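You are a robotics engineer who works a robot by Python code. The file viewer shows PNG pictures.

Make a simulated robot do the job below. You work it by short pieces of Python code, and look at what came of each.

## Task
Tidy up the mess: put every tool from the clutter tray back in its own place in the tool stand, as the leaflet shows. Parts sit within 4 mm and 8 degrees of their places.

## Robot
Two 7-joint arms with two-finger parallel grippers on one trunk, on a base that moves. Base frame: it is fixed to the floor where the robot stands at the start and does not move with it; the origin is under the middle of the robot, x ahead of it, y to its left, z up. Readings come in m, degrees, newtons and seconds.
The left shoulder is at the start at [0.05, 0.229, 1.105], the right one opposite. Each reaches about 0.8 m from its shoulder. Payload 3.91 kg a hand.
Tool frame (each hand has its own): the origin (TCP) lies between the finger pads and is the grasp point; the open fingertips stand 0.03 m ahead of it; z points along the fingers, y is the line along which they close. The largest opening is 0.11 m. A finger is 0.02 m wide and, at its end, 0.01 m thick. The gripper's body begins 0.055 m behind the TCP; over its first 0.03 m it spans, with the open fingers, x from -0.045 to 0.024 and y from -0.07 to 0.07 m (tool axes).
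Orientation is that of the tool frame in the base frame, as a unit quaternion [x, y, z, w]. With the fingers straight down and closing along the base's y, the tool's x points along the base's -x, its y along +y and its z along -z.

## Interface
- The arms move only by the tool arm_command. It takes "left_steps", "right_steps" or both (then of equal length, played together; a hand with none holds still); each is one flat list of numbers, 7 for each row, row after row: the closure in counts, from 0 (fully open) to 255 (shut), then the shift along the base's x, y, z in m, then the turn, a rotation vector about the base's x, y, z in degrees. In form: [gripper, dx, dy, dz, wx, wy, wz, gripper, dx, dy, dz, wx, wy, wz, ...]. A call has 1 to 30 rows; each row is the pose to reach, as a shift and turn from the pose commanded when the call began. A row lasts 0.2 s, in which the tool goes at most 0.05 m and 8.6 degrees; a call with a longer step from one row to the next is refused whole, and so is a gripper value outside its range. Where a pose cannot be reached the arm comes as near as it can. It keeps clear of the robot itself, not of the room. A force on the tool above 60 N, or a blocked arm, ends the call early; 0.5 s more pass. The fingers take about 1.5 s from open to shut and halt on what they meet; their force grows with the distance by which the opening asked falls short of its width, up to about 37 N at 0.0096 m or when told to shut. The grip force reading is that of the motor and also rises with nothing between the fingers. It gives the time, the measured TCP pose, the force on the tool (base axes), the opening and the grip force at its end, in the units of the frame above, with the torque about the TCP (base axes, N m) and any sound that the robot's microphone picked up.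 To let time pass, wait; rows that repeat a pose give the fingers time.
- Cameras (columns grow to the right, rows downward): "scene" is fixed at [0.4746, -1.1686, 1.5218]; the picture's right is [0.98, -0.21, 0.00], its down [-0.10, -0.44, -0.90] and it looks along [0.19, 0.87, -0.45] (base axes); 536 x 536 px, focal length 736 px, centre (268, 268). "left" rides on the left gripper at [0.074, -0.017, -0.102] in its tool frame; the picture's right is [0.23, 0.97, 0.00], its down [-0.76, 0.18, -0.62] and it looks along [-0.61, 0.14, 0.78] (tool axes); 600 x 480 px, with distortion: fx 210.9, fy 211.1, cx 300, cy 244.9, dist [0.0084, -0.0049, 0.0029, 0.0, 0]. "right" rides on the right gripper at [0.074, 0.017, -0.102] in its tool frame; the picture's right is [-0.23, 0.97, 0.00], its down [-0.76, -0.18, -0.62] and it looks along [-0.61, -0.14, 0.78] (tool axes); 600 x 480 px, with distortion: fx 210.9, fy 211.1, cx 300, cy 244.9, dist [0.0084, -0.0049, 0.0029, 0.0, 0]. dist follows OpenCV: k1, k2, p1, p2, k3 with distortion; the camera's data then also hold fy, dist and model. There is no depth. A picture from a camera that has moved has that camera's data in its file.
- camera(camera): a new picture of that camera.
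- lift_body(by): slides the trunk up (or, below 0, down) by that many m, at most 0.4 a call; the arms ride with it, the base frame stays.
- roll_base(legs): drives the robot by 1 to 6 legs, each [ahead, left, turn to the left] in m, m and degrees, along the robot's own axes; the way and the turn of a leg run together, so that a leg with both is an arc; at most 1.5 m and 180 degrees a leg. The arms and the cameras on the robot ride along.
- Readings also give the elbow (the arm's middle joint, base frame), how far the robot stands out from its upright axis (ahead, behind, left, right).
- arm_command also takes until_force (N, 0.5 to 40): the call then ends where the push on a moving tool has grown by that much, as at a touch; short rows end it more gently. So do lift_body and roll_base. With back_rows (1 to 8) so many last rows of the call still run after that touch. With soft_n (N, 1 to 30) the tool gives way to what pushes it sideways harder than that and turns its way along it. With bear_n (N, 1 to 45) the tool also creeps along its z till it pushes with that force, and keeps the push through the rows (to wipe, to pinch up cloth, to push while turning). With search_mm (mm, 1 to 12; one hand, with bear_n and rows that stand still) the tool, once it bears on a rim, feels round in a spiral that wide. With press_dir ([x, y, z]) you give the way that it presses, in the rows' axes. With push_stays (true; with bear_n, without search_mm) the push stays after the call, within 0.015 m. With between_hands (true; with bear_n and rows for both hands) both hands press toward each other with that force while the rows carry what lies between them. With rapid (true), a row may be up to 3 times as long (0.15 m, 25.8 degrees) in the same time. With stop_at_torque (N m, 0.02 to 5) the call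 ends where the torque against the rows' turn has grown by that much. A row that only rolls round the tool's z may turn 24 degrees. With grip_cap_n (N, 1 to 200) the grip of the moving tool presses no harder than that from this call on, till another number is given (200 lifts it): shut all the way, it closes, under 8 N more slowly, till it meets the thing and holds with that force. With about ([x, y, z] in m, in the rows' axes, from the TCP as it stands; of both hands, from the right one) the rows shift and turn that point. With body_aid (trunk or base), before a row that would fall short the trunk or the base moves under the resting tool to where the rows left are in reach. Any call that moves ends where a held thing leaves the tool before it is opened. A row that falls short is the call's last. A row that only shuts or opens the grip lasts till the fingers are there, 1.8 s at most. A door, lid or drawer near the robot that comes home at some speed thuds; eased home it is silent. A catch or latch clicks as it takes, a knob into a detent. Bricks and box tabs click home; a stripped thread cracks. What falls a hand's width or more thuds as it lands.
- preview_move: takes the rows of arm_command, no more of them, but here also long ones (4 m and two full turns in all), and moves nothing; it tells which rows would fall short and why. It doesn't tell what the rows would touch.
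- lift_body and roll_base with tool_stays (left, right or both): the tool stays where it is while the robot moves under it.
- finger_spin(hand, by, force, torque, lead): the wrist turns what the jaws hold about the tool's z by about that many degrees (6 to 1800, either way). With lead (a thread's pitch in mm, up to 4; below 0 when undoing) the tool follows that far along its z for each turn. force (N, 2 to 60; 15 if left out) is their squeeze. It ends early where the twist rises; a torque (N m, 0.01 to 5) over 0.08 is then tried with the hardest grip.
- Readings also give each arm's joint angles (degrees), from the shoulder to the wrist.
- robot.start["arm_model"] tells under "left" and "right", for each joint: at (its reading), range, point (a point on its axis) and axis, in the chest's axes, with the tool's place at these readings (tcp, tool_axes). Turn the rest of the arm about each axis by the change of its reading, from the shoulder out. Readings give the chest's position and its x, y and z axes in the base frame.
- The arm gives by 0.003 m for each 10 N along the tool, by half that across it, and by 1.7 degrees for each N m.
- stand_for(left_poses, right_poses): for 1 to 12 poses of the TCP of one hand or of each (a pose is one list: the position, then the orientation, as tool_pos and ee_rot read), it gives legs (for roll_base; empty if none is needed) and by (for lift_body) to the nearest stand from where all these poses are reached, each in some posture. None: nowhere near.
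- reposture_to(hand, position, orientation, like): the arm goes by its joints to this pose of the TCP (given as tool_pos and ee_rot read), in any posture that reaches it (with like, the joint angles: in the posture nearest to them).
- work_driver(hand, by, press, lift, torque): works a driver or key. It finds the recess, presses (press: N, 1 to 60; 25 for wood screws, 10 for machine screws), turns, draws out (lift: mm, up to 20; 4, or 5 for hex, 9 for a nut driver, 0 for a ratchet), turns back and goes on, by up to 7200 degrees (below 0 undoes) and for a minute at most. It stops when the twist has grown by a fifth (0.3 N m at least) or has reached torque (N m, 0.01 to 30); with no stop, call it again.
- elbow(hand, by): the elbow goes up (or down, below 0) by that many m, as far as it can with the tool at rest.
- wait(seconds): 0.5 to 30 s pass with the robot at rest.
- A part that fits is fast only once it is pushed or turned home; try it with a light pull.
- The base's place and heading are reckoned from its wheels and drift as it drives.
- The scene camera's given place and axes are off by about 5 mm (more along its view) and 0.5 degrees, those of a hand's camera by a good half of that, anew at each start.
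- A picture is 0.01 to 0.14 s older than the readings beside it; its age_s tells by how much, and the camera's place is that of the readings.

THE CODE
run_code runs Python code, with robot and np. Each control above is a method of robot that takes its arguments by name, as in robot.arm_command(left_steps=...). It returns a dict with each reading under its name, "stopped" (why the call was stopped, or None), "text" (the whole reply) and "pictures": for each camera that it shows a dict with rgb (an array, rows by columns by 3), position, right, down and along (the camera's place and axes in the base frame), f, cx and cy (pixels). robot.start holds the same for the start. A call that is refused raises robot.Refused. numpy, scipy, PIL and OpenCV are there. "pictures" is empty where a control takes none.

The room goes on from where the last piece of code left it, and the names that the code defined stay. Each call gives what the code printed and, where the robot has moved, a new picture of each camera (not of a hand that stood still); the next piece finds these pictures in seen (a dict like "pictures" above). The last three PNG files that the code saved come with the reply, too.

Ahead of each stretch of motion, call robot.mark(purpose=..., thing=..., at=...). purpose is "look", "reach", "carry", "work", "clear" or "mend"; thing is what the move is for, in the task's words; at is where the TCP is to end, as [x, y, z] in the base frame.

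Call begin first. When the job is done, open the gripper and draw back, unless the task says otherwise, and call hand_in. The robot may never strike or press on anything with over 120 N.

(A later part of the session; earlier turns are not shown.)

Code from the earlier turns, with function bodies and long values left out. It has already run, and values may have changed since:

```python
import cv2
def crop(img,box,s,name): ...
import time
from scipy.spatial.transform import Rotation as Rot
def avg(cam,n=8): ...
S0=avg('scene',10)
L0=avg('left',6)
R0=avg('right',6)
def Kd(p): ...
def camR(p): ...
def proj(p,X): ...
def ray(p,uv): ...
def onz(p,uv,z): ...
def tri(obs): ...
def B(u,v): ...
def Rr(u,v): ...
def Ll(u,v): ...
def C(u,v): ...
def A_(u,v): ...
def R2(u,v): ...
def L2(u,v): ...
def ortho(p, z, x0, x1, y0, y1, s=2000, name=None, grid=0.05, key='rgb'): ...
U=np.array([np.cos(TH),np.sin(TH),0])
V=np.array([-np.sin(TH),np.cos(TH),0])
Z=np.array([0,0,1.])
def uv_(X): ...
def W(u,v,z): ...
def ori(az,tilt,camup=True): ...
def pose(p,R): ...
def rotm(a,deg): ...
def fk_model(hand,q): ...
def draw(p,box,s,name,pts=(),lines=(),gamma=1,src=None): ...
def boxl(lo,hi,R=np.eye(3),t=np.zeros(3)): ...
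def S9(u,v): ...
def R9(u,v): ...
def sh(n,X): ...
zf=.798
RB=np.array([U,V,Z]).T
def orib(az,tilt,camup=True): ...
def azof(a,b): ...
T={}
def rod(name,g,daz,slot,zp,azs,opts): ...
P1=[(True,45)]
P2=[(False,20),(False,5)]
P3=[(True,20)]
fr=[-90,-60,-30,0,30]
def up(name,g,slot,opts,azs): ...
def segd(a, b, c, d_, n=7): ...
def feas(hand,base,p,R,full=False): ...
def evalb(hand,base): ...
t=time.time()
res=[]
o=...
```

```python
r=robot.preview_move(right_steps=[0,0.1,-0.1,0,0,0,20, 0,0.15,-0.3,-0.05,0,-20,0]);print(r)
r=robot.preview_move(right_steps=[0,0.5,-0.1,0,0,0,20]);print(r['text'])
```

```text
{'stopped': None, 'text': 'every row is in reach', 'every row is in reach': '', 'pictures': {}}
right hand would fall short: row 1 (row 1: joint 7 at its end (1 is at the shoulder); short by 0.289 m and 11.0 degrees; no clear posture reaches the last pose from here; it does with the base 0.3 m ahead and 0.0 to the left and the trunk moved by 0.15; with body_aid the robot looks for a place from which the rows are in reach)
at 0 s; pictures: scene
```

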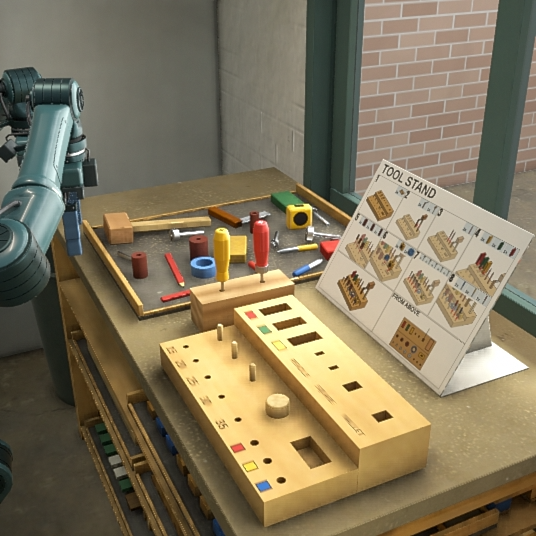

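```python
def rb(h,vs,zc,bu=.135): 
    so=Rz(np.array(float(h)))@np.array([.05,-.229,0]); return (bu,vs-so[1],h,zc)
for h in (45,55,65):
  for vs in (.0,.06,.12):
    for zc in (1.105,1.16):
        o=evalb('right',rb(h,vs,zc)); print(h,vs,zc,{n:int(b[0]) for n,b in o.items() if b[0]<12})
base=rb(55,.06,1.105);print(base)
for n,L in T.items():
    for pk,pls,info in L[:4]:
        a,qa=feas('right',base,*pk,full=True)
        bs=[feas('right',base,*pl,full=True) for pl in pls]; b,qb=max(bs,key=lambda x:x[0])
        print(n,info,int(a),None if qa is None else qa.round().astype(int),'->',[int(x[0]) for x in bs],None if qb is None else qb.round().astype(int))
```

```text
ue, 45) 27 [ 66  68 -83  56 -41  55 -81] -> [30] [ 135   71   74   65 -131  -29   22]
square (np.int64(101), False, 20) 30 [  91    9  114   58  -85  -78 -115] -> [30] [139  68  87  74  96 -19 -34]
square (np.int64(101), False, 5) 30 [ 65  54 -61  54  77 -85 -50] -> [30] [135  72  97  73  78 -38 -16]
mallet (np.int64(-13), True, 45) 18 [  98   37 -128  111   57  -94  -31] -> [28, -1] [  62   95  115   31 -107  -51   26]
mallet (np.int64(-13), False, 20) 30 [  93   52 -113  110   68  -83  130] -> [30, -1] [  84   81  104   53 -131  -18 -139]
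mallet (np.int64(-13), False, 5) 30 [ 77  59 -91 106  76 -83 116] -> [30, -1] [136  81  79  54 102 -23 -36]
mallet (np.int64(-13), True, 20) 30 [  93   52 -113  110   68  -83  -50] -> [30, -1] [  84   81  104   53 -131  -18   41]
penA_tipdown (np.int64(-97), True, 45) 13 [ 100   60 -131  102   98 -102   11] -> [30] [ 130   61   82   79 -132  -23   22]
penA_tipdown (np.int64(-97), False, 20) 25 [ 101   78 -122  116  -94   90    9] -> [30] [137  60  94  86  87 -24 -24]
penA_tipdown (np.int64(-97), False, 5) 21 [ -13   87   -4  122 -101   83    5] -> [30] [  11  115 -103   85   56  -67  -25]
penA_tipup (np.int64(83), True, 45) 2 [ 158   53  116  126 -101  -45   -3] -> [30] [ 130   61   82   79 -132  -23   22]
penA_tipup (np.int64(83), False, 20) 13 [  83   -4  109  131  -64  -99 -157] -> [30] [137  60  94  86  87 -24 -24]
penA_tipup (np.int64(83), False, 5) 13 [ 126   12  133  130  -89  -35 -157] -> [30] [  11  115 -103   85   56  -67  -25]
penB_tipdown (np.int64(0), True, 45) -1 None -> [30] [ 126   53   88   89 -130  -21   21]
penB_tipdown (np.int64(0), False, 20) -1 None -> [25] [142  55  98  94  82 -32 -21]
penB_tipdown (np.int64(0), False, 5) 7 [ 154   37  124  137  -38   -7 -150] -> [18] [  66  126 -114   92   28  -95  -46]
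penB_tipup (np.int64(180), True, 45) 24 [  95   26  122   82 -133  -91  -39] -> [30] [ 126   53   88   89 -130  -21   21]
penB_tipup (np.int64(180), False, 20) 27 [ 106   18  118  104 -118  -66  129] -> [25] [142  55  98  94  82 -32 -21]
penB_tipup (np.int64(180), False, 5) 28 [ 109   14  118  116 -100  -56  114] -> [18] [  66  126 -114   92   28  -95  -46]
yellow (np.int64(65), True, 45) 27 [ -13  113  -44  103 -112  -16   32] -> [30] [ 120   46   95   97 -128  -17   23]
yellow (np.int64(-115), True, 45) 27 [ 86   6 117  54  36  88 121] -> [30] [ 120   46   95   97 -128  -17   23]
green (np.int64(65), True, 45) -1 None -> [22] [146  41 100 105 129 -17 116]
green (np.int64(-65), True, 45) -1 None -> [22] [146  41 100 105 129 -17 116]
green (np.int64(55), True, 45) -1 None -> [22] [146  41 100 105 129 -17 116]
green (np.int64(-55), True, 45) -1 None -> [22] [146  41 100 105 129 -17 116]
red (np.int64(-9), True, 45) 27 [ 87  24 118  65 -63 -27 129] -> [17] [150  37 106 110 115 -25 131]
b35 (np.int64(-17), True, 45) 27 [ 65  69 -83  58  43 -57 -98] -> [30, 30, 24, 18, 14] [139  70  76 103 -43 -22 -74]
b35 (np.int64(-17), False, 20) 23 [  85   34  120   26 -119  -56   17] -> [14, 14, 20, 21, 6] [-45   5 123  71 100 -74 108]
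b35 (np.int64(-17), False, 5) -1 None -> [-9, -9, 19, 23, -1] [-42   5 123  65 116 -73  95]
b35 (np.int64(-17), True, 20) 23 [  58   45    2   26    9  -76 -148] -> [14, 14, 20, 21, 6] [-45   5 123  71 100 -74 -72]
b30 (np.int64(4), True, 45) 26 [ 69  67 -94 118  28 -89 -67] -> [28, 26, 28, 23, 13] [135  62  85 115 -27 -23 -90]
b30 (np.int64(4), False, 20) 30 [ 68  70 -83 109  58 -81  94] -> [14, 14, 17, 21, 15] [-36  -2 125  89  94 -75 116]
b30 (np.int64(4), False, 5) 30 [ 71  69 -83 100  77 -80  83] -> [-9, -9, 12, 20, 14] [-33  -3 125  83 110 -71 103]
b30 (np.int64(4), True, 20) 30 [ 68  70 -83 109  58 -81 -86] -> [14, 14, 17, 21, 15] [-36  -2 125  89  94 -75 -64]
b25 (np.int64(60), True, 45) 27 [ 90  21 118  78 -51 -79  62] -> [18, 14, 20, 21, 16] [-33  -1 125 109  68 -93 -43]
b25 (np.int64(60), False, 20) 30 [ 95  19 116  70 -83 -67 -97] -> [14, 13, 11, 16, 20] [-46   0 114  81 112 -93 100]
b25 (np.int64(60), False, 5) 30 [  94   19  116   59 -103  -68  -80] -> [-9, -9, 7, 14, 21] [-43   1 113  73 -56  93 -87]
b25 (np.int64(60), True, 20) 30 [ 95  19 116  70 -83 -67  83] -> [14, 13, 11, 16, 20] [-46   0 114  81 112 -93 -80]
b20 (np.int64(-60), True, 45) -1 None -> [10, 5, 10, 18, 19] [-46  -3 113 104 -90  96 119]
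b20 (np.int64(-50), True, 45) -1 None -> [10, 5, 10, 18, 19] [-46  -3 113 104 -90  96 119]
b15 (np.int64(110), True, 45) 15 [100  -2 130 128 -74 -98  -3] -> [4, -1, 1, 13, 15] [-39  -7 114 116  87 -98 -56]
b15 (np.int64(110), False, 20) 10 [-25  55  19 133  69 -87 -28] -> [7, -1, 4, 6, 16] [-26  -7 124 106 100 -99 112]
b15 (np.int64(110), False, 5) 10 [  -7   55    2  133   62 -104  -19] -> [-9, -9, 4, 3, 15] [-21  -6 127  99 109 -99 106]
b15 (np.int64(110), True, 20) 10 [-25  55  19 133  69 -87 152] -> [7, -1, 4, 6, 16] [-26  -7 124 106 100 -99 -68]
pblue (np.int64(22), True, 45) -6 [146  56 129  96 -57 -30  26] -> [30, 30, -1, -1] [ 84 103 116  64 -55 -50 -73]
pblue (np.int64(22), False, 20) 25 [109  33 121  84 -90 -49 -86] -> [22, 27, -1, -1] [111 119  87  50 -19 -78  74]
pblue (np.int64(22), False, 5) 30 [  99   31  116   71 -104  -62  -65] -> [-1, 23, -1, -1] [116 124  89  45  -6 -81  66]
pblue (np.int64(22), True, 20) 25 [109  33 121  84 -90 -49  94] -> [22, 27, -1, -1] [ 111  119   87   50  -19  -78 -106]
pyellow (np.int64(174), False, 20) -1 None -> [22, 30, -1, -1] [ 98 111 110  68 -27 -84  64]
pyellow (np.int64(174), False, 5) -1 None -> [-1, 25, -1, -1] [100 116 117  64 -19 -89  55]
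pyellow (np.int64(174), True, 0) 18 [  86   42  127   20 -122  -76    2] -> [-10, 23, -1, -1] [-42   9 124  62 115 -42 -85]
pred (np.int64(-90), True, 45) 24 [ 92   1 121  82  28  52  97] -> [30, 30, 22, -1] [125  87  73  91 -44 -58 -83]
pred (np.int64(-90), False, 20) 30 [-34 100   6  90 -92  80 -30] -> [22, 25, 16, -1] [ 93 105 115  82 -26 -90  60]
pred (np.int64(-90), False, 5) 30 [ 100   11  115   92 -104  -60   48] -> [-1, 24, 14, -1] [-39   1 120  78 102 -38 112]
pred (np.int64(-90), True, 20) 30 [-34 100   6  90  88 -80 -30] -> [22, 25, 16, -1] [  93  105  115   82  -26  -90 -120]
dbig (-90, True, 0) 30 [ 40  92 -55 111  86 -75 -14] -> [30, 30, 30] [134  72  71  84  74  69 -10]
dbig (-90, True, 30) 17 [ 103   71 -124  101   87  -97   -6] -> [30, 30, 30] [140  58  82 105  88  22 -26]
dbig (-45, True, 0) 30 [ 40  92 -55 111  86 -75 -59] -> [30, 30, 30] [134  72  71  84  74  69 -10]
dbig (-45, True, 30) 21 [-44 123  10 118  76 -71 -28] -> [30, 30, 30] [140  58  82 105  88  22 -26]
dmid (-90, True, 0) 2 [ 130   -5  144  142  -82  -30 -155] -> [30, 30, 30] [140  59  76 100  69  57 -11]
dmid (-90, True, 30) 13 [ 100   74 -124  130   87  -98   21] -> [27, 22, 30] [138  67  72 111 -72 -78  47]
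dmid (-45, True, 0) 2 [130  -5 144 142 -82 -30 160] -> [30, 30, 30] [140  59  76 100  69  57 -11]
dmid (-45, True, 30) 0 [  44   75  -69  143   58 -114  -14] -> [27, 22, 30] [138  67  72 111 -72 -78  47]
dsm (-90, True, 0) 30 [  94   12  116   52 -110  -72  -95] -> [30, 30, 30] [137  49  84 113  71  51 -12]
dsm (-90, True, 30) 17 [  85   18  123   19 -146  -87  -66] -> [11, 11, 19] [146  56  74 124 -72 -68  39]
dsm (-45, True, 0) 30 [  94   12  116   52 -110  -72 -140] -> [30, 30, 30] [137  49  84 113  71  51 -12]
dsm (-45, True, 30) 30 [  86   56 -105   65   67  -84  -67] -> [11, 11, 19] [146  56  74 124 -72 -68  39]
roll (-90, True, 0) 26 [  84  105 -100  118   84  -75  -22] -> [30, 30, 30] [ 78  92 113  55  83  81  -2]
roll (-90, True, 30) 30 [-33 110   2 111  91 -83  -7] -> [30, 30, 28] [137  73  73  85  82  34 -16]
roll (-45, True, 0) 26 [  84  105 -100  118   84  -75  -67] -> [30, 30, 30] [ 78  92 113  55  83  81  -2]
roll (-45, True, 30) 16 [  96   95 -118  127   55  -95  -43] -> [30, 30, 28] [137  73  73  85  82  34 -16]
tape (-12, True, 0) -1 None -> [-1, -1] None
tape (-12, True, 20) 16 [  87   30  130   19 -135  -58 -155] -> [30, -1] [ 86 105 116  34  67  59   9]
tape (-12, True, 40) 30 [  46   47  -20   52   15  -71 -125] -> [18, -1] [ -47   35  113   60    6  -77 -138]
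at 0 s; pictures: none, as the robot has not moved
```

```python
def leafcrop(p,H,box,s):
    M=np.array([[s,0,-box[0]*s],[0,s,-box[1]*s],[0,0,1.]])@H
    return cv2.warpPerspective(p['rgb'],M,(int((box[2]-box[0])*s),int((box[3]-box[1])*s)),flags=cv2.INTER_CUBIC)
crop(S0['rgb'],(425,215,525,300),13,'a.png')
def onv(p,uv,v):
    r=ray(p,uv);return p['position']+r*(v-p['position']@V)/(r@V)
bl=onz(S0,A_(28,690),.79);br=onz(S0,A_(655,1232),.79)
print(uv_(bl),uv_(br),uv_(onv(S0,A_(365,45),bl@V)),uv_(onv(S0,A_(1122,428),br@V)))
print(uv_(onv(S0,B(758,292),-.0932)),uv_(onv(S0,B(958,252),-.095)))
```

```text
[ 0.8792 -0.0546  0.79  ] [ 0.8788 -0.4784  0.79  ] [ 1.0275 -0.0546  1.0528] [ 1.0268 -0.4784  1.0516]
[ 0.6537 -0.0932  0.9848] [ 0.7342 -0.095   0.9866]
at 0 s; pictures: a.png
```

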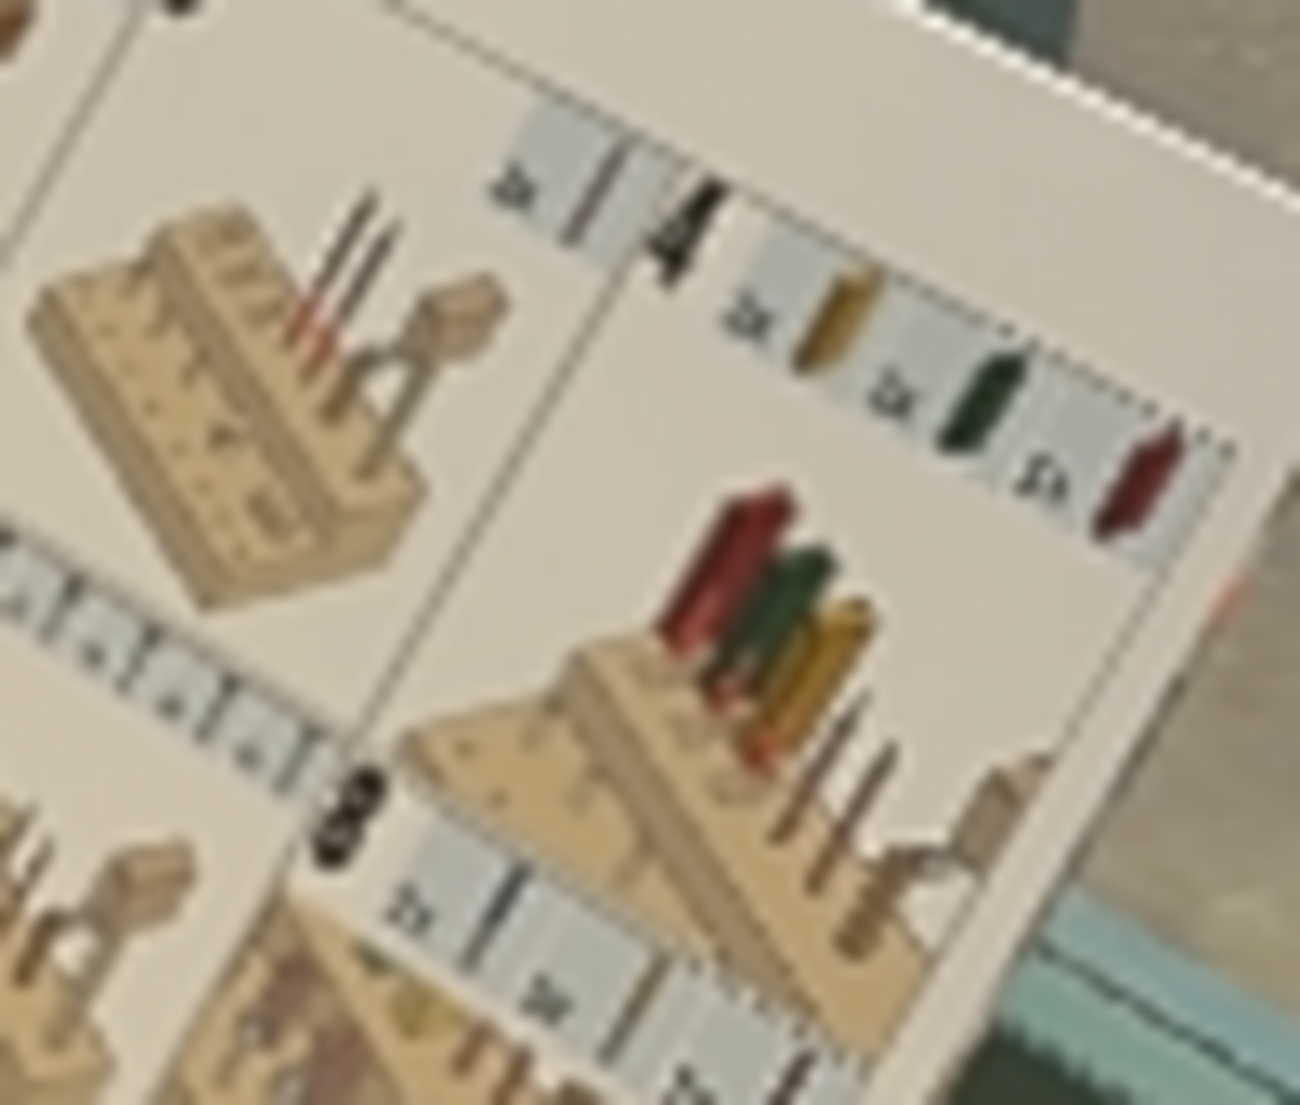

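```python
def cam_in_tool(p,tp,tq):
    Rt=Rot.from_quat(tq).as_matrix(); return Rt.T@(p['position']-np.array(tp)),Rt.T@camR(p)
CT={h:cam_in_tool(robot.start['pictures'][h],robot.start[h+'_tool_pos'],robot.start[h+'_ee_rot']) for h in ('left','right')}
print(CT)
INTR={k:R0[k] for k in ('f','fy','cx','cy','dist')}
def mkcam(hand,p,R,ct=None):
    t,Rc=ct or CT[hand];M=R@Rc
    return dict(INTR,position=p+R@t,right=M[:,0],down=M[:,1],along=M[:,2])
maskR=np.ones((480,600),np.uint8)
cv2.fillPoly(maskR,[np.array([(0,480),(35,480),(105,365),(128,315),(155,295),(215,212),(240,232),(220,295),(412,262),(385,205),(385,175),(410,175),(500,248),(545,315),(600,370),(600,480)])],0)
distR=cv2.distanceTransform(np.pad(maskR,1),cv2.DIST_L2,3)[1:-1,1:-1]
tg=np.array([(.70,v,z) for v in (-.56,-.48,-.40,-.32,-.22) for z in (.867,.93)]+[(.533,v,z) for v in (-.576,-.49,-.43,-.31,-.21) for z in (.829,.86)]+[(.596,v,.86) for v in (-.54,-.44,-.35,-.21)])
HP=np.array([(x,y,z) for x in (-.01,.01) for y in (-.065,.065) for z in (.03,)]+[(x,y,-.055) for x in (-.045,.024) for y in (-.07,.07)]+[(.1,y,z) for y in (-.01,.05) for z in (-.09,-.14)]+[(x,y,-.19) for x in (-.05,.05) for y in (-.05,.05)])
def lb(h,vs,zc,bu=.135): 
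    so=Rz(np.array(float(-h)))@np.array([.05,.229,0]); return (bu,vs-so[1],-h,zc)
base=lb(57,.06,1.105);print(base)
rng=np.random.default_rng(0);out=[]
for it in range(30000):
    R=orib(rng.uniform(-90,60),rng.uniform(10,100),True)@Rz(np.array(rng.uniform(-180,180)))
    p=np.array([0,rng.uniform(-.62,-.3),rng.uniform(.88,1.05)]);p[0]=.425-(HP@R.T)[:,0].max()
    c=mkcam('right',p,R);q=proj(c,tg)
    if q.min()<0 or q[:,0].max()>599 or q[:,1].max()>479: continue
    d=distR[q[:,1].astype(int),q[:,0].astype(int)].min()
    if d<8: continue
    res=np.linalg.norm(proj(c,tg+[0,.001,0])-q,axis=1);out.append((res[:10].mean(),res.min(),p,R,c['position']))
out.sort(key=lambda x:-x[0]);print(len(out))
for o in out[:12]:
    s,q=feas('right',base,o[2],o[3],True);print(round(o[0],2),round(o[1],2),o[2],'z',o[3][:,2],'x',o[3][:,0],'cam',o[4],int(s),None if q is None else q.round())
```

```text
{'left': (array([ 0.0737, -0.0183, -0.1043]), array([[ 0.226 , -0.7615, -0.6075],
       [ 0.9741,  0.1771,  0.1404],
       [ 0.0007, -0.6235,  0.7818]])), 'right': (array([ 0.0748,  0.0179, -0.1031]), array([[-0.2272, -0.7613, -0.6073],
       [ 0.9739, -0.1775, -0.1418],
       [ 0.0002, -0.6237,  0.7817]]))}
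(0.135, np.float64(-0.02278881062117001), -57, 1.105)
516
0.79 0.33 [ 0.3702 -0.3425  0.9733] z [ 0.8068 -0.59   -0.0318] x [0.4312 0.5511 0.7144] cam [ 0.3121 -0.251   1.0425] 10 [  38.   22.  -77.  133.  -36.  -77. -158.]
0.77 0.62 [ 0.3908 -0.4796  0.9157] z [ 0.9236 -0.1405 -0.3566] x [0.3811 0.236  0.8939] cam [ 0.3233 -0.4647  1.0242] 30 [  72.   45.  -92.  111.   19.  -22. -138.]
0.75 0.58 [ 0.3795 -0.4551  0.9148] z [ 0.9013 -0.2897 -0.322 ] x [0.3686 0.1225 0.9215] cam [ 0.3101 -0.4331  1.0208] 24 [  45.   40.  -64.  119.   13.  -41. -146.]
0.74 0.4 [ 0.3687 -0.3255  0.9438] z [ 0.7417 -0.5838 -0.3302] x [0.5009 0.1547 0.8516] cam [ 0.3218 -0.268   1.0488] 10 [  24.   10.  -65.  134.  -26.  -86. -160.]
0.74 0.44 [ 0.386  -0.4144  0.9613] z [ 0.9405 -0.2888 -0.1794] x [0.3191 0.5681 0.7585] cam [ 0.3108 -0.3559  1.0477] 17 [  7.  -3. -21. 126.  22. -57. 125.]
0.74 0.41 [ 0.3846 -0.3822  1.0364] z [ 0.7682 -0.4591 -0.4462] x [0.6167 0.3432 0.7085] cam [ 0.3484 -0.3238  1.1452] 12 [ 31.  -8. -36. 131.  -2. -98. 157.]
0.73 0.51 [ 0.3786 -0.3647  0.9456] z [ 0.8273 -0.366  -0.4261] x [0.5005 0.136  0.855 ] cam [ 0.3262 -0.3333  1.0588] 11 [  36.   23.  -58.  132.    6.  -75. -157.]
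0.73 0.51 [ 0.3827 -0.4277  0.9997] z [ 0.8158 -0.3491 -0.4611] x [0.5461 0.2022 0.813 ] cam [ 0.336  -0.393   1.1144] 17 [  60.   33.  -63.  127.   28.  -70. -154.]
0.71 0.43 [ 0.3919 -0.4011  1.0367] z [ 0.823  -0.3417 -0.4538] x [0.5664 0.4339 0.7006] cam [ 0.3486 -0.3484  1.1458] 16 [ 33.  -5. -29. 128.  12. -94. 150.]
0.71 0.53 [ 0.3769 -0.3602  0.9391] z [ 0.8346 -0.351  -0.4245] x [0.473  0.0618 0.8789] cam [ 0.3212 -0.3361  1.0525] 11 [  29.   19.  -53.  133.    5.  -74. -159.]
0.71 0.63 [ 0.3942 -0.5439  0.9793] z [ 0.8407 -0.0988 -0.5324] x [0.5415 0.1475 0.8277] cam [ 0.3479 -0.5403  1.0993] 30 [  40.    9.  -15.   99. -134.   81.  -32.]
0.71 0.53 [ 0.3899 -0.4455  0.9511] z [ 0.9314 -0.1053 -0.3484] x [0.3599 0.4095 0.8383] cam [ 0.3218 -0.4202  1.0572] 26 [ 20.   6. -19. 118.  40. -68. 136.]
at 0 s; pictures: none, as the robot has not moved
```

```python
open('/workdir/runs/start0/helpers.py','w').write('''
ST={}; LOG=[]
MAP={'R':RB.T.copy(),'t':np.zeros(3)}     # map = R @ odo + t
def m_p(p): return MAP['R']@np.array(p,float)+MAP['t']
def o_p(p): return MAP['R'].T@(np.array(p,float)-MAP['t'])
def upd(r):
    for k,v in r.items():
        if k not in ('pictures',): ST[k]=v
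    LOG.append({k:v for k,v in r.items() if k!='pictures'})
    return r
def cur(h='left'):
    return m_p(ST[h+'_tool_pos']),MAP['R']@Rot.from_quat(ST[h+'_ee_rot']).as_matrix()
def chest():
    M=np.array(ST['chest axes'],float).T;u,s,v=np.linalg.svd(M)
    return m_p(ST['chest position']),MAP['R']@(u@v)
def curq(h='left'): return np.array(ST[h+'_joint angles'],float)
def fkw(h,q,ch=None):
    o,Rb=ch or chest();p,R,E,Wr=fk(h,q);return p@Rb.T+o,Rb@R,E@Rb.T+o,Wr@Rb.T+o
def ikw(h,p,R,ch=None,psi=PSI):
    o,Rb=ch or chest();q,m,E=ik(h,Rb.T@(p-o),Rb.T@R,psi);return q,m,E@Rb.T+o
def ang(Ra,Rb): return np.degrees(Rot.from_matrix(Rb@Ra.T).magnitude())
def lin(p0,R0,p1,R1,n=40):
    w=Rot.from_matrix(R1@R0.T).as_rotvec();t=np.linspace(0,1,n)
    return p0+(p1-p0)*t[:,None],Rot.from_rotvec(t[:,None]*w).as_matrix()@R0
def cat(*segs):
    return np.concatenate([segs[0][0]]+[s[0][1:] for s in segs[1:]]),np.concatenate([segs[0][1]]+[s[1][1:] for s in segs[1:]])
def timeit(path,dp=.044,da=7.8,n=None):
    P,Rs=path;dP=np.linalg.norm(np.diff(P,axis=0),axis=1)
    dA=np.degrees(Rot.from_matrix(Rs[1:]@np.swapaxes(Rs[:-1],1,2)).magnitude())
    dp=np.broadcast_to(dp,len(P))[1:]
    s=np.concatenate([[0],np.cumsum(np.maximum(np.maximum(dP/dp,dA/da),1e-9))])
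    if n is None: n=int(np.ceil(s[-1]+1.3))
    w=np.ones(n)
    if n>=3: w[0]=.45;w[-1]=.35
    if n>=6: w[-2]=.8;w[1]=.9
    while s[-1]/w.sum()>1.08: w=np.insert(w,len(w)//2,1.)
    ss=np.cumsum(w)/w.sum()*s[-1];idx=np.interp(ss,s,np.arange(len(s)))
    i=np.minimum(idx.astype(int),len(P)-2);f=idx-i
    Pn=P[i]*(1-f[:,None])+P[i+1]*f[:,None]
    Rn=Rot.from_rotvec(Rot.from_matrix(Rs[i+1]@np.swapaxes(Rs[i],1,2)).as_rotvec()*f[:,None]).as_matrix()@Rs[i]
    return Pn,Rn
def mkrows(p0,R0,P,Rs,g):
    g=np.broadcast_to(g,len(P));M=MAP['R'].T;rows=[]
    for p,R,gg in zip(P,Rs,g):
        rows+= [float(gg)]+list(map(float,M@(p-p0)))+list(map(float,M@Rot.from_matrix(R@R0.T).as_rotvec(degrees=True)))
    return rows
def gcount(w): return float(np.clip(255*(1-w/.11),0,255))
def show(r,h='left'):
    p,R=cur(h);print('t',ST['time_s'],'stop',r['stopped'],'| p',p,'z',R[:,2].round(3),'F',(MAP['R']@ST[h+'_force']).round(1),'T',(MAP['R']@ST[h+'_torque']).round(2),'open',ST[h+'_opening'],'gf',ST[h+'_grip_force'],'q',curq(h).round(0),'elb',m_p(ST[h+'_elbow']).round(3))
    for l in r['text'].split('\\n'):
        if not any(l.startswith(k) for k in ('time_s','left_','right_','trunk travel','robot x','stands out','chest ')): print('  >',l)
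def jpath(h,q0,q1,n=60,ch=None):
    Q=q0+(q1-q0)*np.linspace(0,1,n)[:,None];p,R,E,Wr=fkw(h,Q,ch);return p,R
SHOTS={}
def shot(name,cam,n=3):
    p=avg(cam,n);p.pop('f32');p['cam']=cam
    p['odo']={k:np.array(p[k]) for k in ('position','right','down','along')}
    if cam!='scene':
        p['tp']=np.array(ST[cam+'_tool_pos']);p['tq']=np.array(ST[cam+'_ee_rot']);p['q']=curq(cam)
        p['chest']=(np.array(ST['chest position']),np.array(ST['chest axes']));p['open']=ST[cam+'_opening']
    p['MAP']={k:v.copy() for k,v in MAP.items()}
    p['position']=m_p(p['position'])
    for k in ('right','down','along'): p[k]=MAP['R']@p[k]
    SHOTS[name]=p;return p
''')
exec(open('/workdir/runs/start0/helpers.py').read())
upd({k:v for k,v in robot.start.items() if k!='arm_model'})
for n,c in (('S0','scene'),('L0','left'),('R0','right')): shot(n,c,5)
tgt=W(.14,-.023,0)
robot.mark(purpose='reach',thing='tool stand and clutter tray',at=list(map(float,np.array(ST['left_tool_pos'])+tgt)))
r=upd(robot.roll_base(legs=[[float(tgt[0]),float(tgt[1]),0]]));print(r['text'])
```

```text
time_s: 1.6
left_tool_pos: [0.4746, 0.2592, 1.0248]
left_ee_rot: [-0.002, 1.0, 0.0, 0.0]
left_force: [0.5, 0.9, 1.0]
left_torque: [0.01, 0.0, -0.03]
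left_opening: 0.1098
left_grip_force: 0.1
left_joint angles: [83.0, 61.7, -58.1, 127.4, -76.3, 112.3, -112.5]
left_elbow: [0.3462, 0.5058, 1.0923]
right_tool_pos: [0.5525, -0.0498, 1.0667]
right_ee_rot: [-0.002, 1.0, 0.0, 0.0]
right_force: [-0.1, 0.4, 0.4]
right_torque: [0.02, -0.01, -0.02]
right_opening: 0.1097
right_grip_force: 0.2
right_joint angles: [92.9, 21.6, -65.2, 99.2, -82.6, 115.0, -100.2]
right_elbow: [0.4852, -0.3127, 1.1313]
trunk travel left (down, up): [-0.325, 0.178]
robot x, y, heading: [0.139, 0.0099, 0.1]
stands out: [0.457, 0.295, 0.562, 0.392]
chest position: [0.1408, 0.0116, 1.105]
chest axes: [[1.0, 0.0037, -0.0004], [-0.0037, 1.0, -0.0001], [0.0004, 0.0001, 1.0]]
at 2 s; pictures: scene, right, left
```

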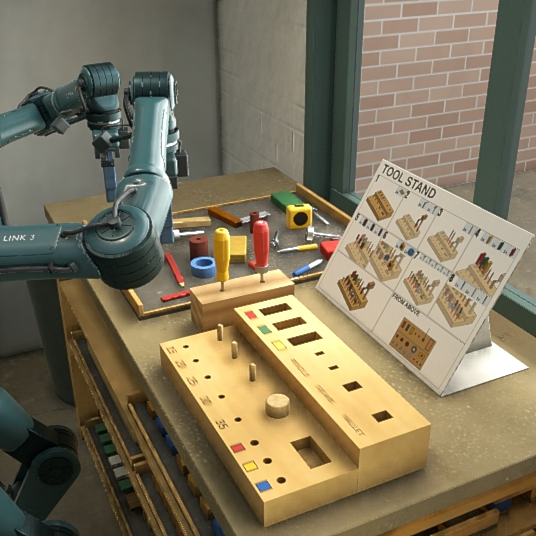

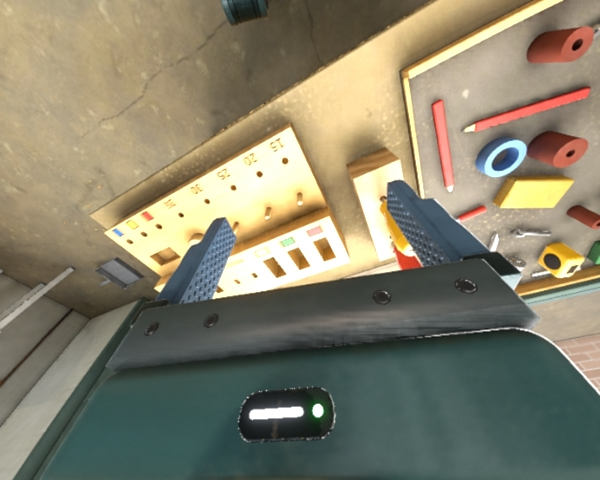

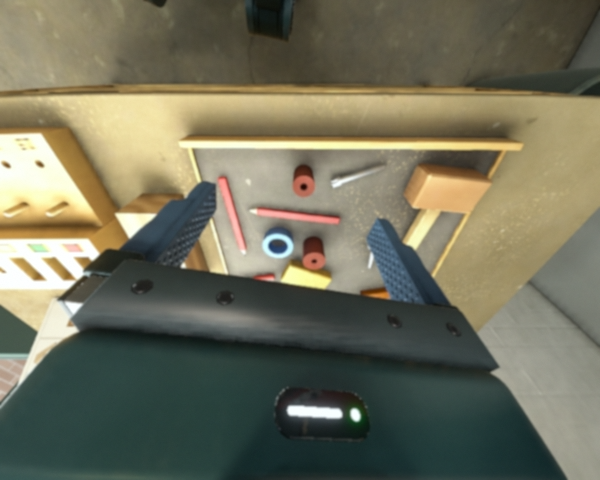

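```python
for n,c in (('L1','left'),('R1','right')): shot(n,c,4)
for h in ('left','right'):
    P=SHOTS[h[0].upper()+'1'];p,R,E,_=fkw(h,curq(h));print(h,p,cur(h)[0],R.T@(P['position']-p),cur(h)[1].T@(P['position']-cur(h)[0]))
zt=np.array([.93,0,-.367]);Rl=orib(0,68.5,True);camp=np.array([.815,-.27,1.095])
pl=camp-Rl@np.array([.074,.017,-.102]);print(pl)
q,m,E=ikw('right',pl,Rl);q0=curq('right')
d=np.abs(q-q0).max(1)+.3*np.abs(q-q0).sum(1)
for i in np.argsort(d)[:40:4]: print(q[i].round(),m[i].round(),E[i])
```

```text
left [0.5229 0.1403 1.0238] [0.5222 0.1403 1.0248] [ 0.0728 -0.0187 -0.1045] [ 0.072  -0.0184 -0.1036]
right [ 0.5251 -0.1785  1.0673] [ 0.5253 -0.1783  1.0667] [ 0.0743  0.0158 -0.1035] [ 0.0743  0.0155 -0.1041]
[ 0.8828 -0.253   0.9888]
[  67.    2.  -43.   48. -163.   39.   26.] 1.0 [ 0.4196 -0.3233  0.9997]
[  72.    7.  -58.   48. -157.   37.   36.] 7.0 [ 0.4215 -0.3432  1.0217]
[  75.    8.  -66.   48. -154.   35.   41.] 10.0 [ 0.4226 -0.3506  1.0346]
[  91.    9. -105.   48.   40.  -26. -112.] 32.0 [ 0.4286 -0.3582  1.107 ]
[  88.   10.  -97.   48.   37.  -28. -118.] 33.0 [ 0.4274 -0.3608  1.0924]
[  85.   10.  -89.   48.   35.  -30. -123.] 33.0 [ 0.4262 -0.3614  1.0776]
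[  82.   10.  -81.   48.   32.  -32. -129.] 33.0 [ 0.425  -0.3598  1.0628]
[ 106.   -1. -147.   48.   42.  -14.  -71.] 0.0 [ 0.4336 -0.3112  1.1716]
[  74.    7.  -62.   48.   25.  -36. -142.] 30.0 [ 0.4221 -0.3471  1.028 ]
[  71.    6.  -54.   48.   22.  -37. -147.] 25.0 [ 0.421  -0.3388  1.0157]
at 2 s; pictures: none, as the robot has not moved
```

```python
i=np.argmin(np.abs(q-np.array([85,10,-89,48,35,-30,-123])).sum(1));q1=q[i]
P,Rs=jpath('right',q0,q1)
nl=np.array([-.87,0,.492]);l0=np.array([.879,0,.79])
for k in range(0,60,6):
    pts=P[k]+HP@Rs[k].T;print(P[k],Rs[k][:,2].round(2),'minz',pts[:,2].min().round(3),'leaf',((pts-l0)@nl).min().round(3),'maxv',pts[:,1].max().round(3))
Pn,Rn=timeit((P,Rs));print(len(Pn))
rows=mkrows(P[0],Rs[0],Pn,Rn,0);print(robot.preview_move(right_steps=rows)['text'])
```

```text
[ 0.5251 -0.1785  1.0673] [-0.  0. -1.] minz 1.037 leaf 0.408 maxv -0.105
[ 0.5269 -0.1225  1.062 ] [-0.13  0.31 -0.94] minz 1.014 leaf 0.413 maxv -0.051
[ 0.5365 -0.0719  1.0751] [-0.22  0.59 -0.78] minz 1.014 leaf 0.404 maxv -0.001
[ 0.562  -0.0332  1.101 ] [-0.21  0.82 -0.54] minz 1.035 leaf 0.384 maxv 0.029
[ 0.6065 -0.0125  1.13  ] [-0.09  0.96 -0.28] minz 1.066 leaf 0.351 maxv 0.035
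[ 0.6674 -0.0135  1.1511] [ 0.13  0.99 -0.05] minz 1.073 leaf 0.306 maxv 0.022
[ 0.7365 -0.0371  1.1554] [0.41 0.91 0.09] minz 1.07 leaf 0.255 maxv 0.017
[ 0.8026 -0.0807  1.1379] [0.67 0.73 0.11] minz 1.053 leaf 0.188 maxv -0.014
[ 0.8539 -0.1385  1.0985] [0.87 0.48 0.02] minz 1.037 leaf 0.124 maxv -0.066
[ 0.8813 -0.2021  1.0424] [ 0.96  0.21 -0.17] minz 1.004 leaf 0.08 maxv -0.132
28
every row is in reach
at 2 s; pictures: scene
```

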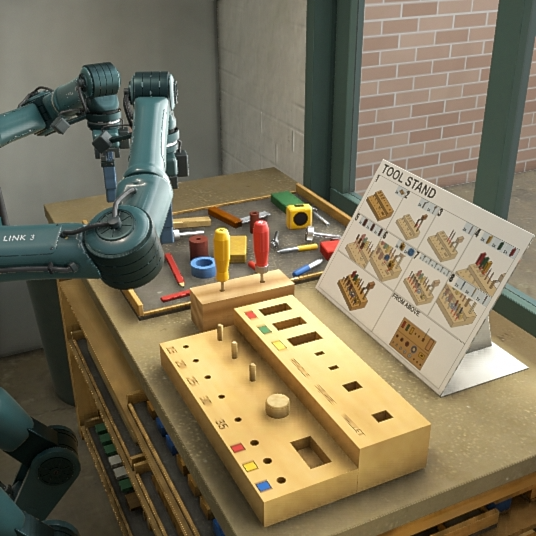

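```python
i=np.argmin(np.abs(q-np.array([85,10,-89,48,-145,30,57])).sum(1));q1=q[i];print(q1)
P,Rs=jpath('right',q0,q1)
P=P[0]+(P[-1]-P[0])*np.linspace(0,1,60)[:,None]**np.array([1,.8,2.5])
for k in range(0,60,8):
    pts=P[k]+HP@Rs[k].T;print(P[k],Rs[k][:,2].round(2),'minz',pts[:,2].min().round(3),'leaf',((pts-l0)@nl).min().round(3),'maxv',pts[:,1].max().round(3))
Pn,Rn=timeit((P,Rs));print(len(Pn))
rows=mkrows(P[0],Rs[0],Pn,Rn,0);print(robot.preview_move(right_steps=rows)['text'])
```

```text
[  84.8645   10.1493  -89.1425   48.4492 -144.9887   30.2716   56.7648]
[ 0.5251 -0.1785  1.0673] [-0.  0. -1.] minz 1.037 leaf 0.408 maxv -0.105
[ 0.5736 -0.1936  1.0667] [ 0.13  0.1  -0.99] minz 1.027 leaf 0.345 maxv -0.098
[ 0.6221 -0.2047  1.0643] [ 0.29  0.14 -0.95] minz 1.015 leaf 0.293 maxv -0.107
[ 0.6706 -0.2148  1.059 ] [ 0.45  0.13 -0.88] minz 1.002 leaf 0.252 maxv -0.127
[ 0.7191 -0.2242  1.0503] [ 0.61  0.09 -0.79] minz 0.992 leaf 0.214 maxv -0.143
[ 0.7676 -0.2331  1.0376] [ 0.74  0.04 -0.68] minz 0.984 leaf 0.177 maxv -0.165
[ 0.8161 -0.2417  1.0204] [ 0.84  0.   -0.54] minz 0.978 leaf 0.136 maxv -0.168
[ 0.8646 -0.25    0.9984] [ 0.91 -0.01 -0.41] minz 0.972 leaf 0.083 maxv -0.178
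25
every row is in reach
at 2 s; pictures: scene
```

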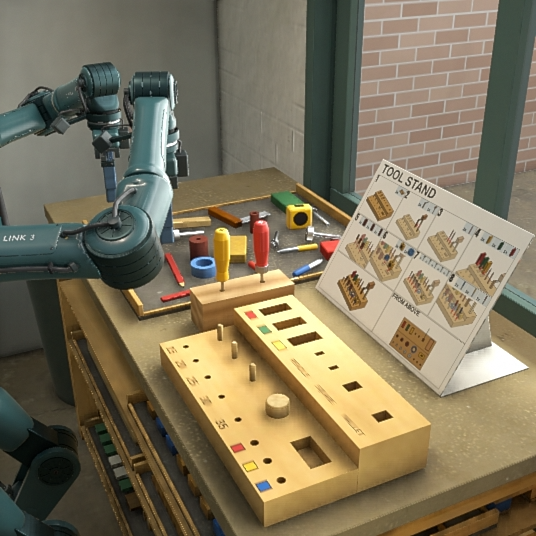

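```python
robot.mark(purpose='look',thing='leaflet',at=list(map(float,o_p(pl))))
r=upd(robot.arm_command(right_steps=rows));show(r,'right');print(ST['chest position'])
R2_=shot('R2','right',8)
crop(R2_['rgb'],(0,0,600,330),2.6,'a.png')
```

```text
t 7.1 stop None | p [ 0.8854 -0.2541  0.9868] z [ 0.929  0.005 -0.371] F [ 0.1  0.4 -0.7] T [ 0.01 -0.03  0.  ] open 0.1097 gf 0.1 q [  77.    8.  -70.   47. -151.   34.   43.] elb [ 0.425 -0.351  1.04 ]
  > right joints allow a turn about the tool's z of: [150.0, -280.0]
[0.1402, 0.0111, 1.1068]
at 7 s; pictures: scene, right, a.png
```

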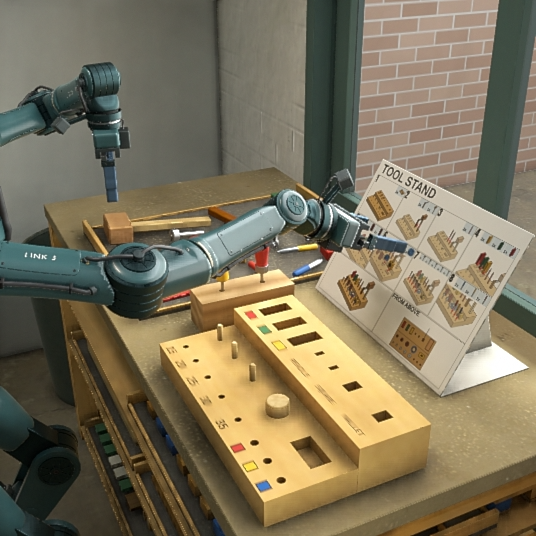

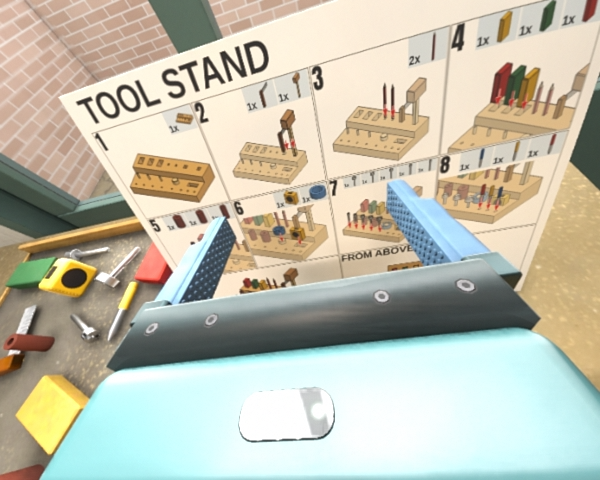

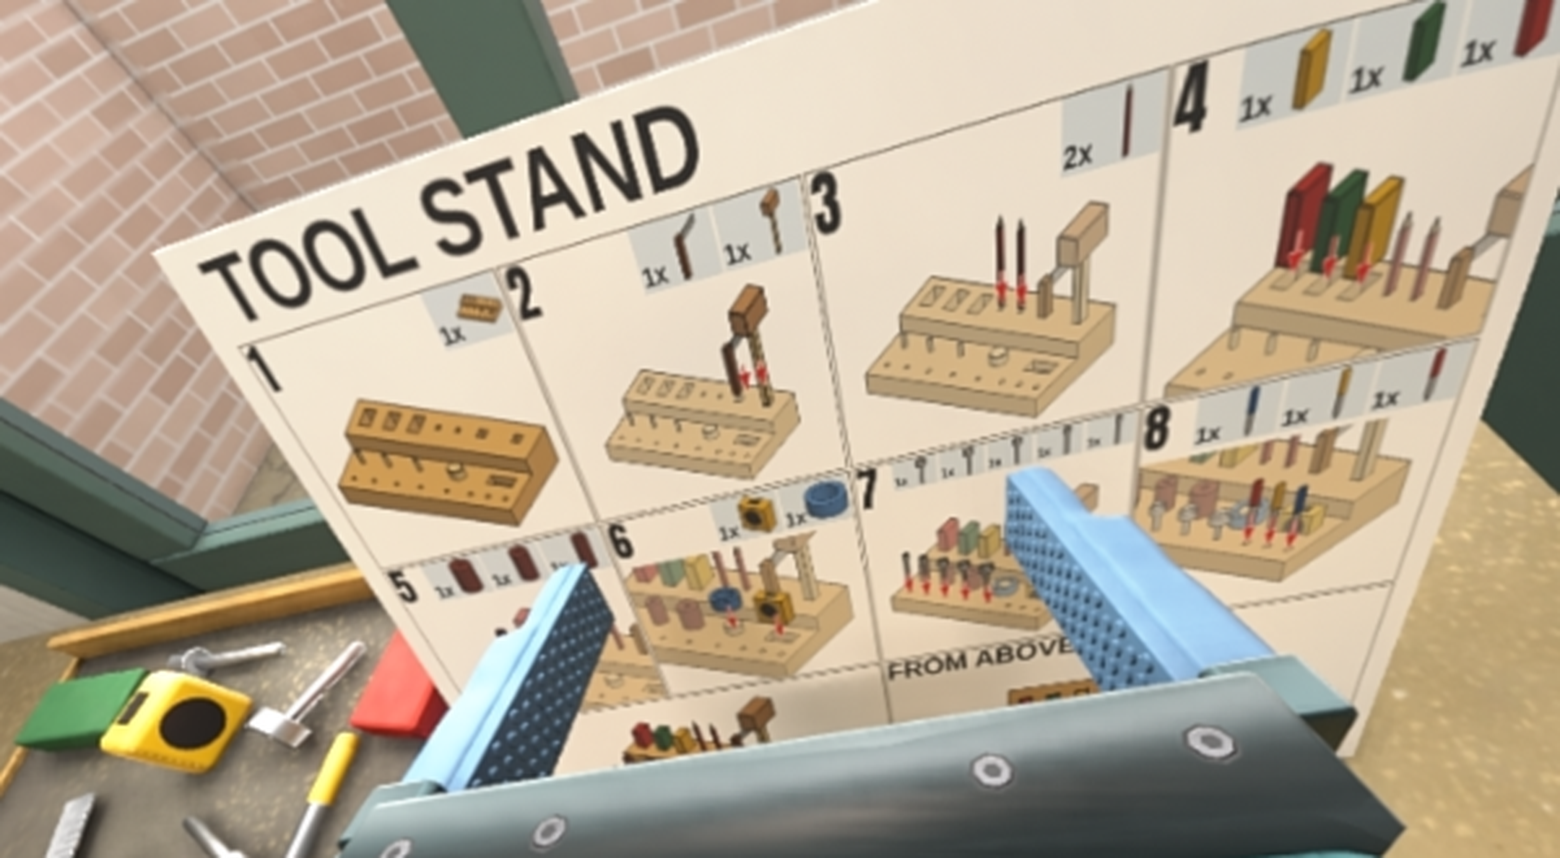

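```python
crop(R2_['rgb'],(225,165,345,270),11,'a.png')
crop(R2_['rgb'],(340,0,600,230),5.5,'b.png')
crop(R2_['rgb'],(0,210,180,480),5,'c.png')
```

```text
at 7 s; pictures: a.png, b.png, c.png
```

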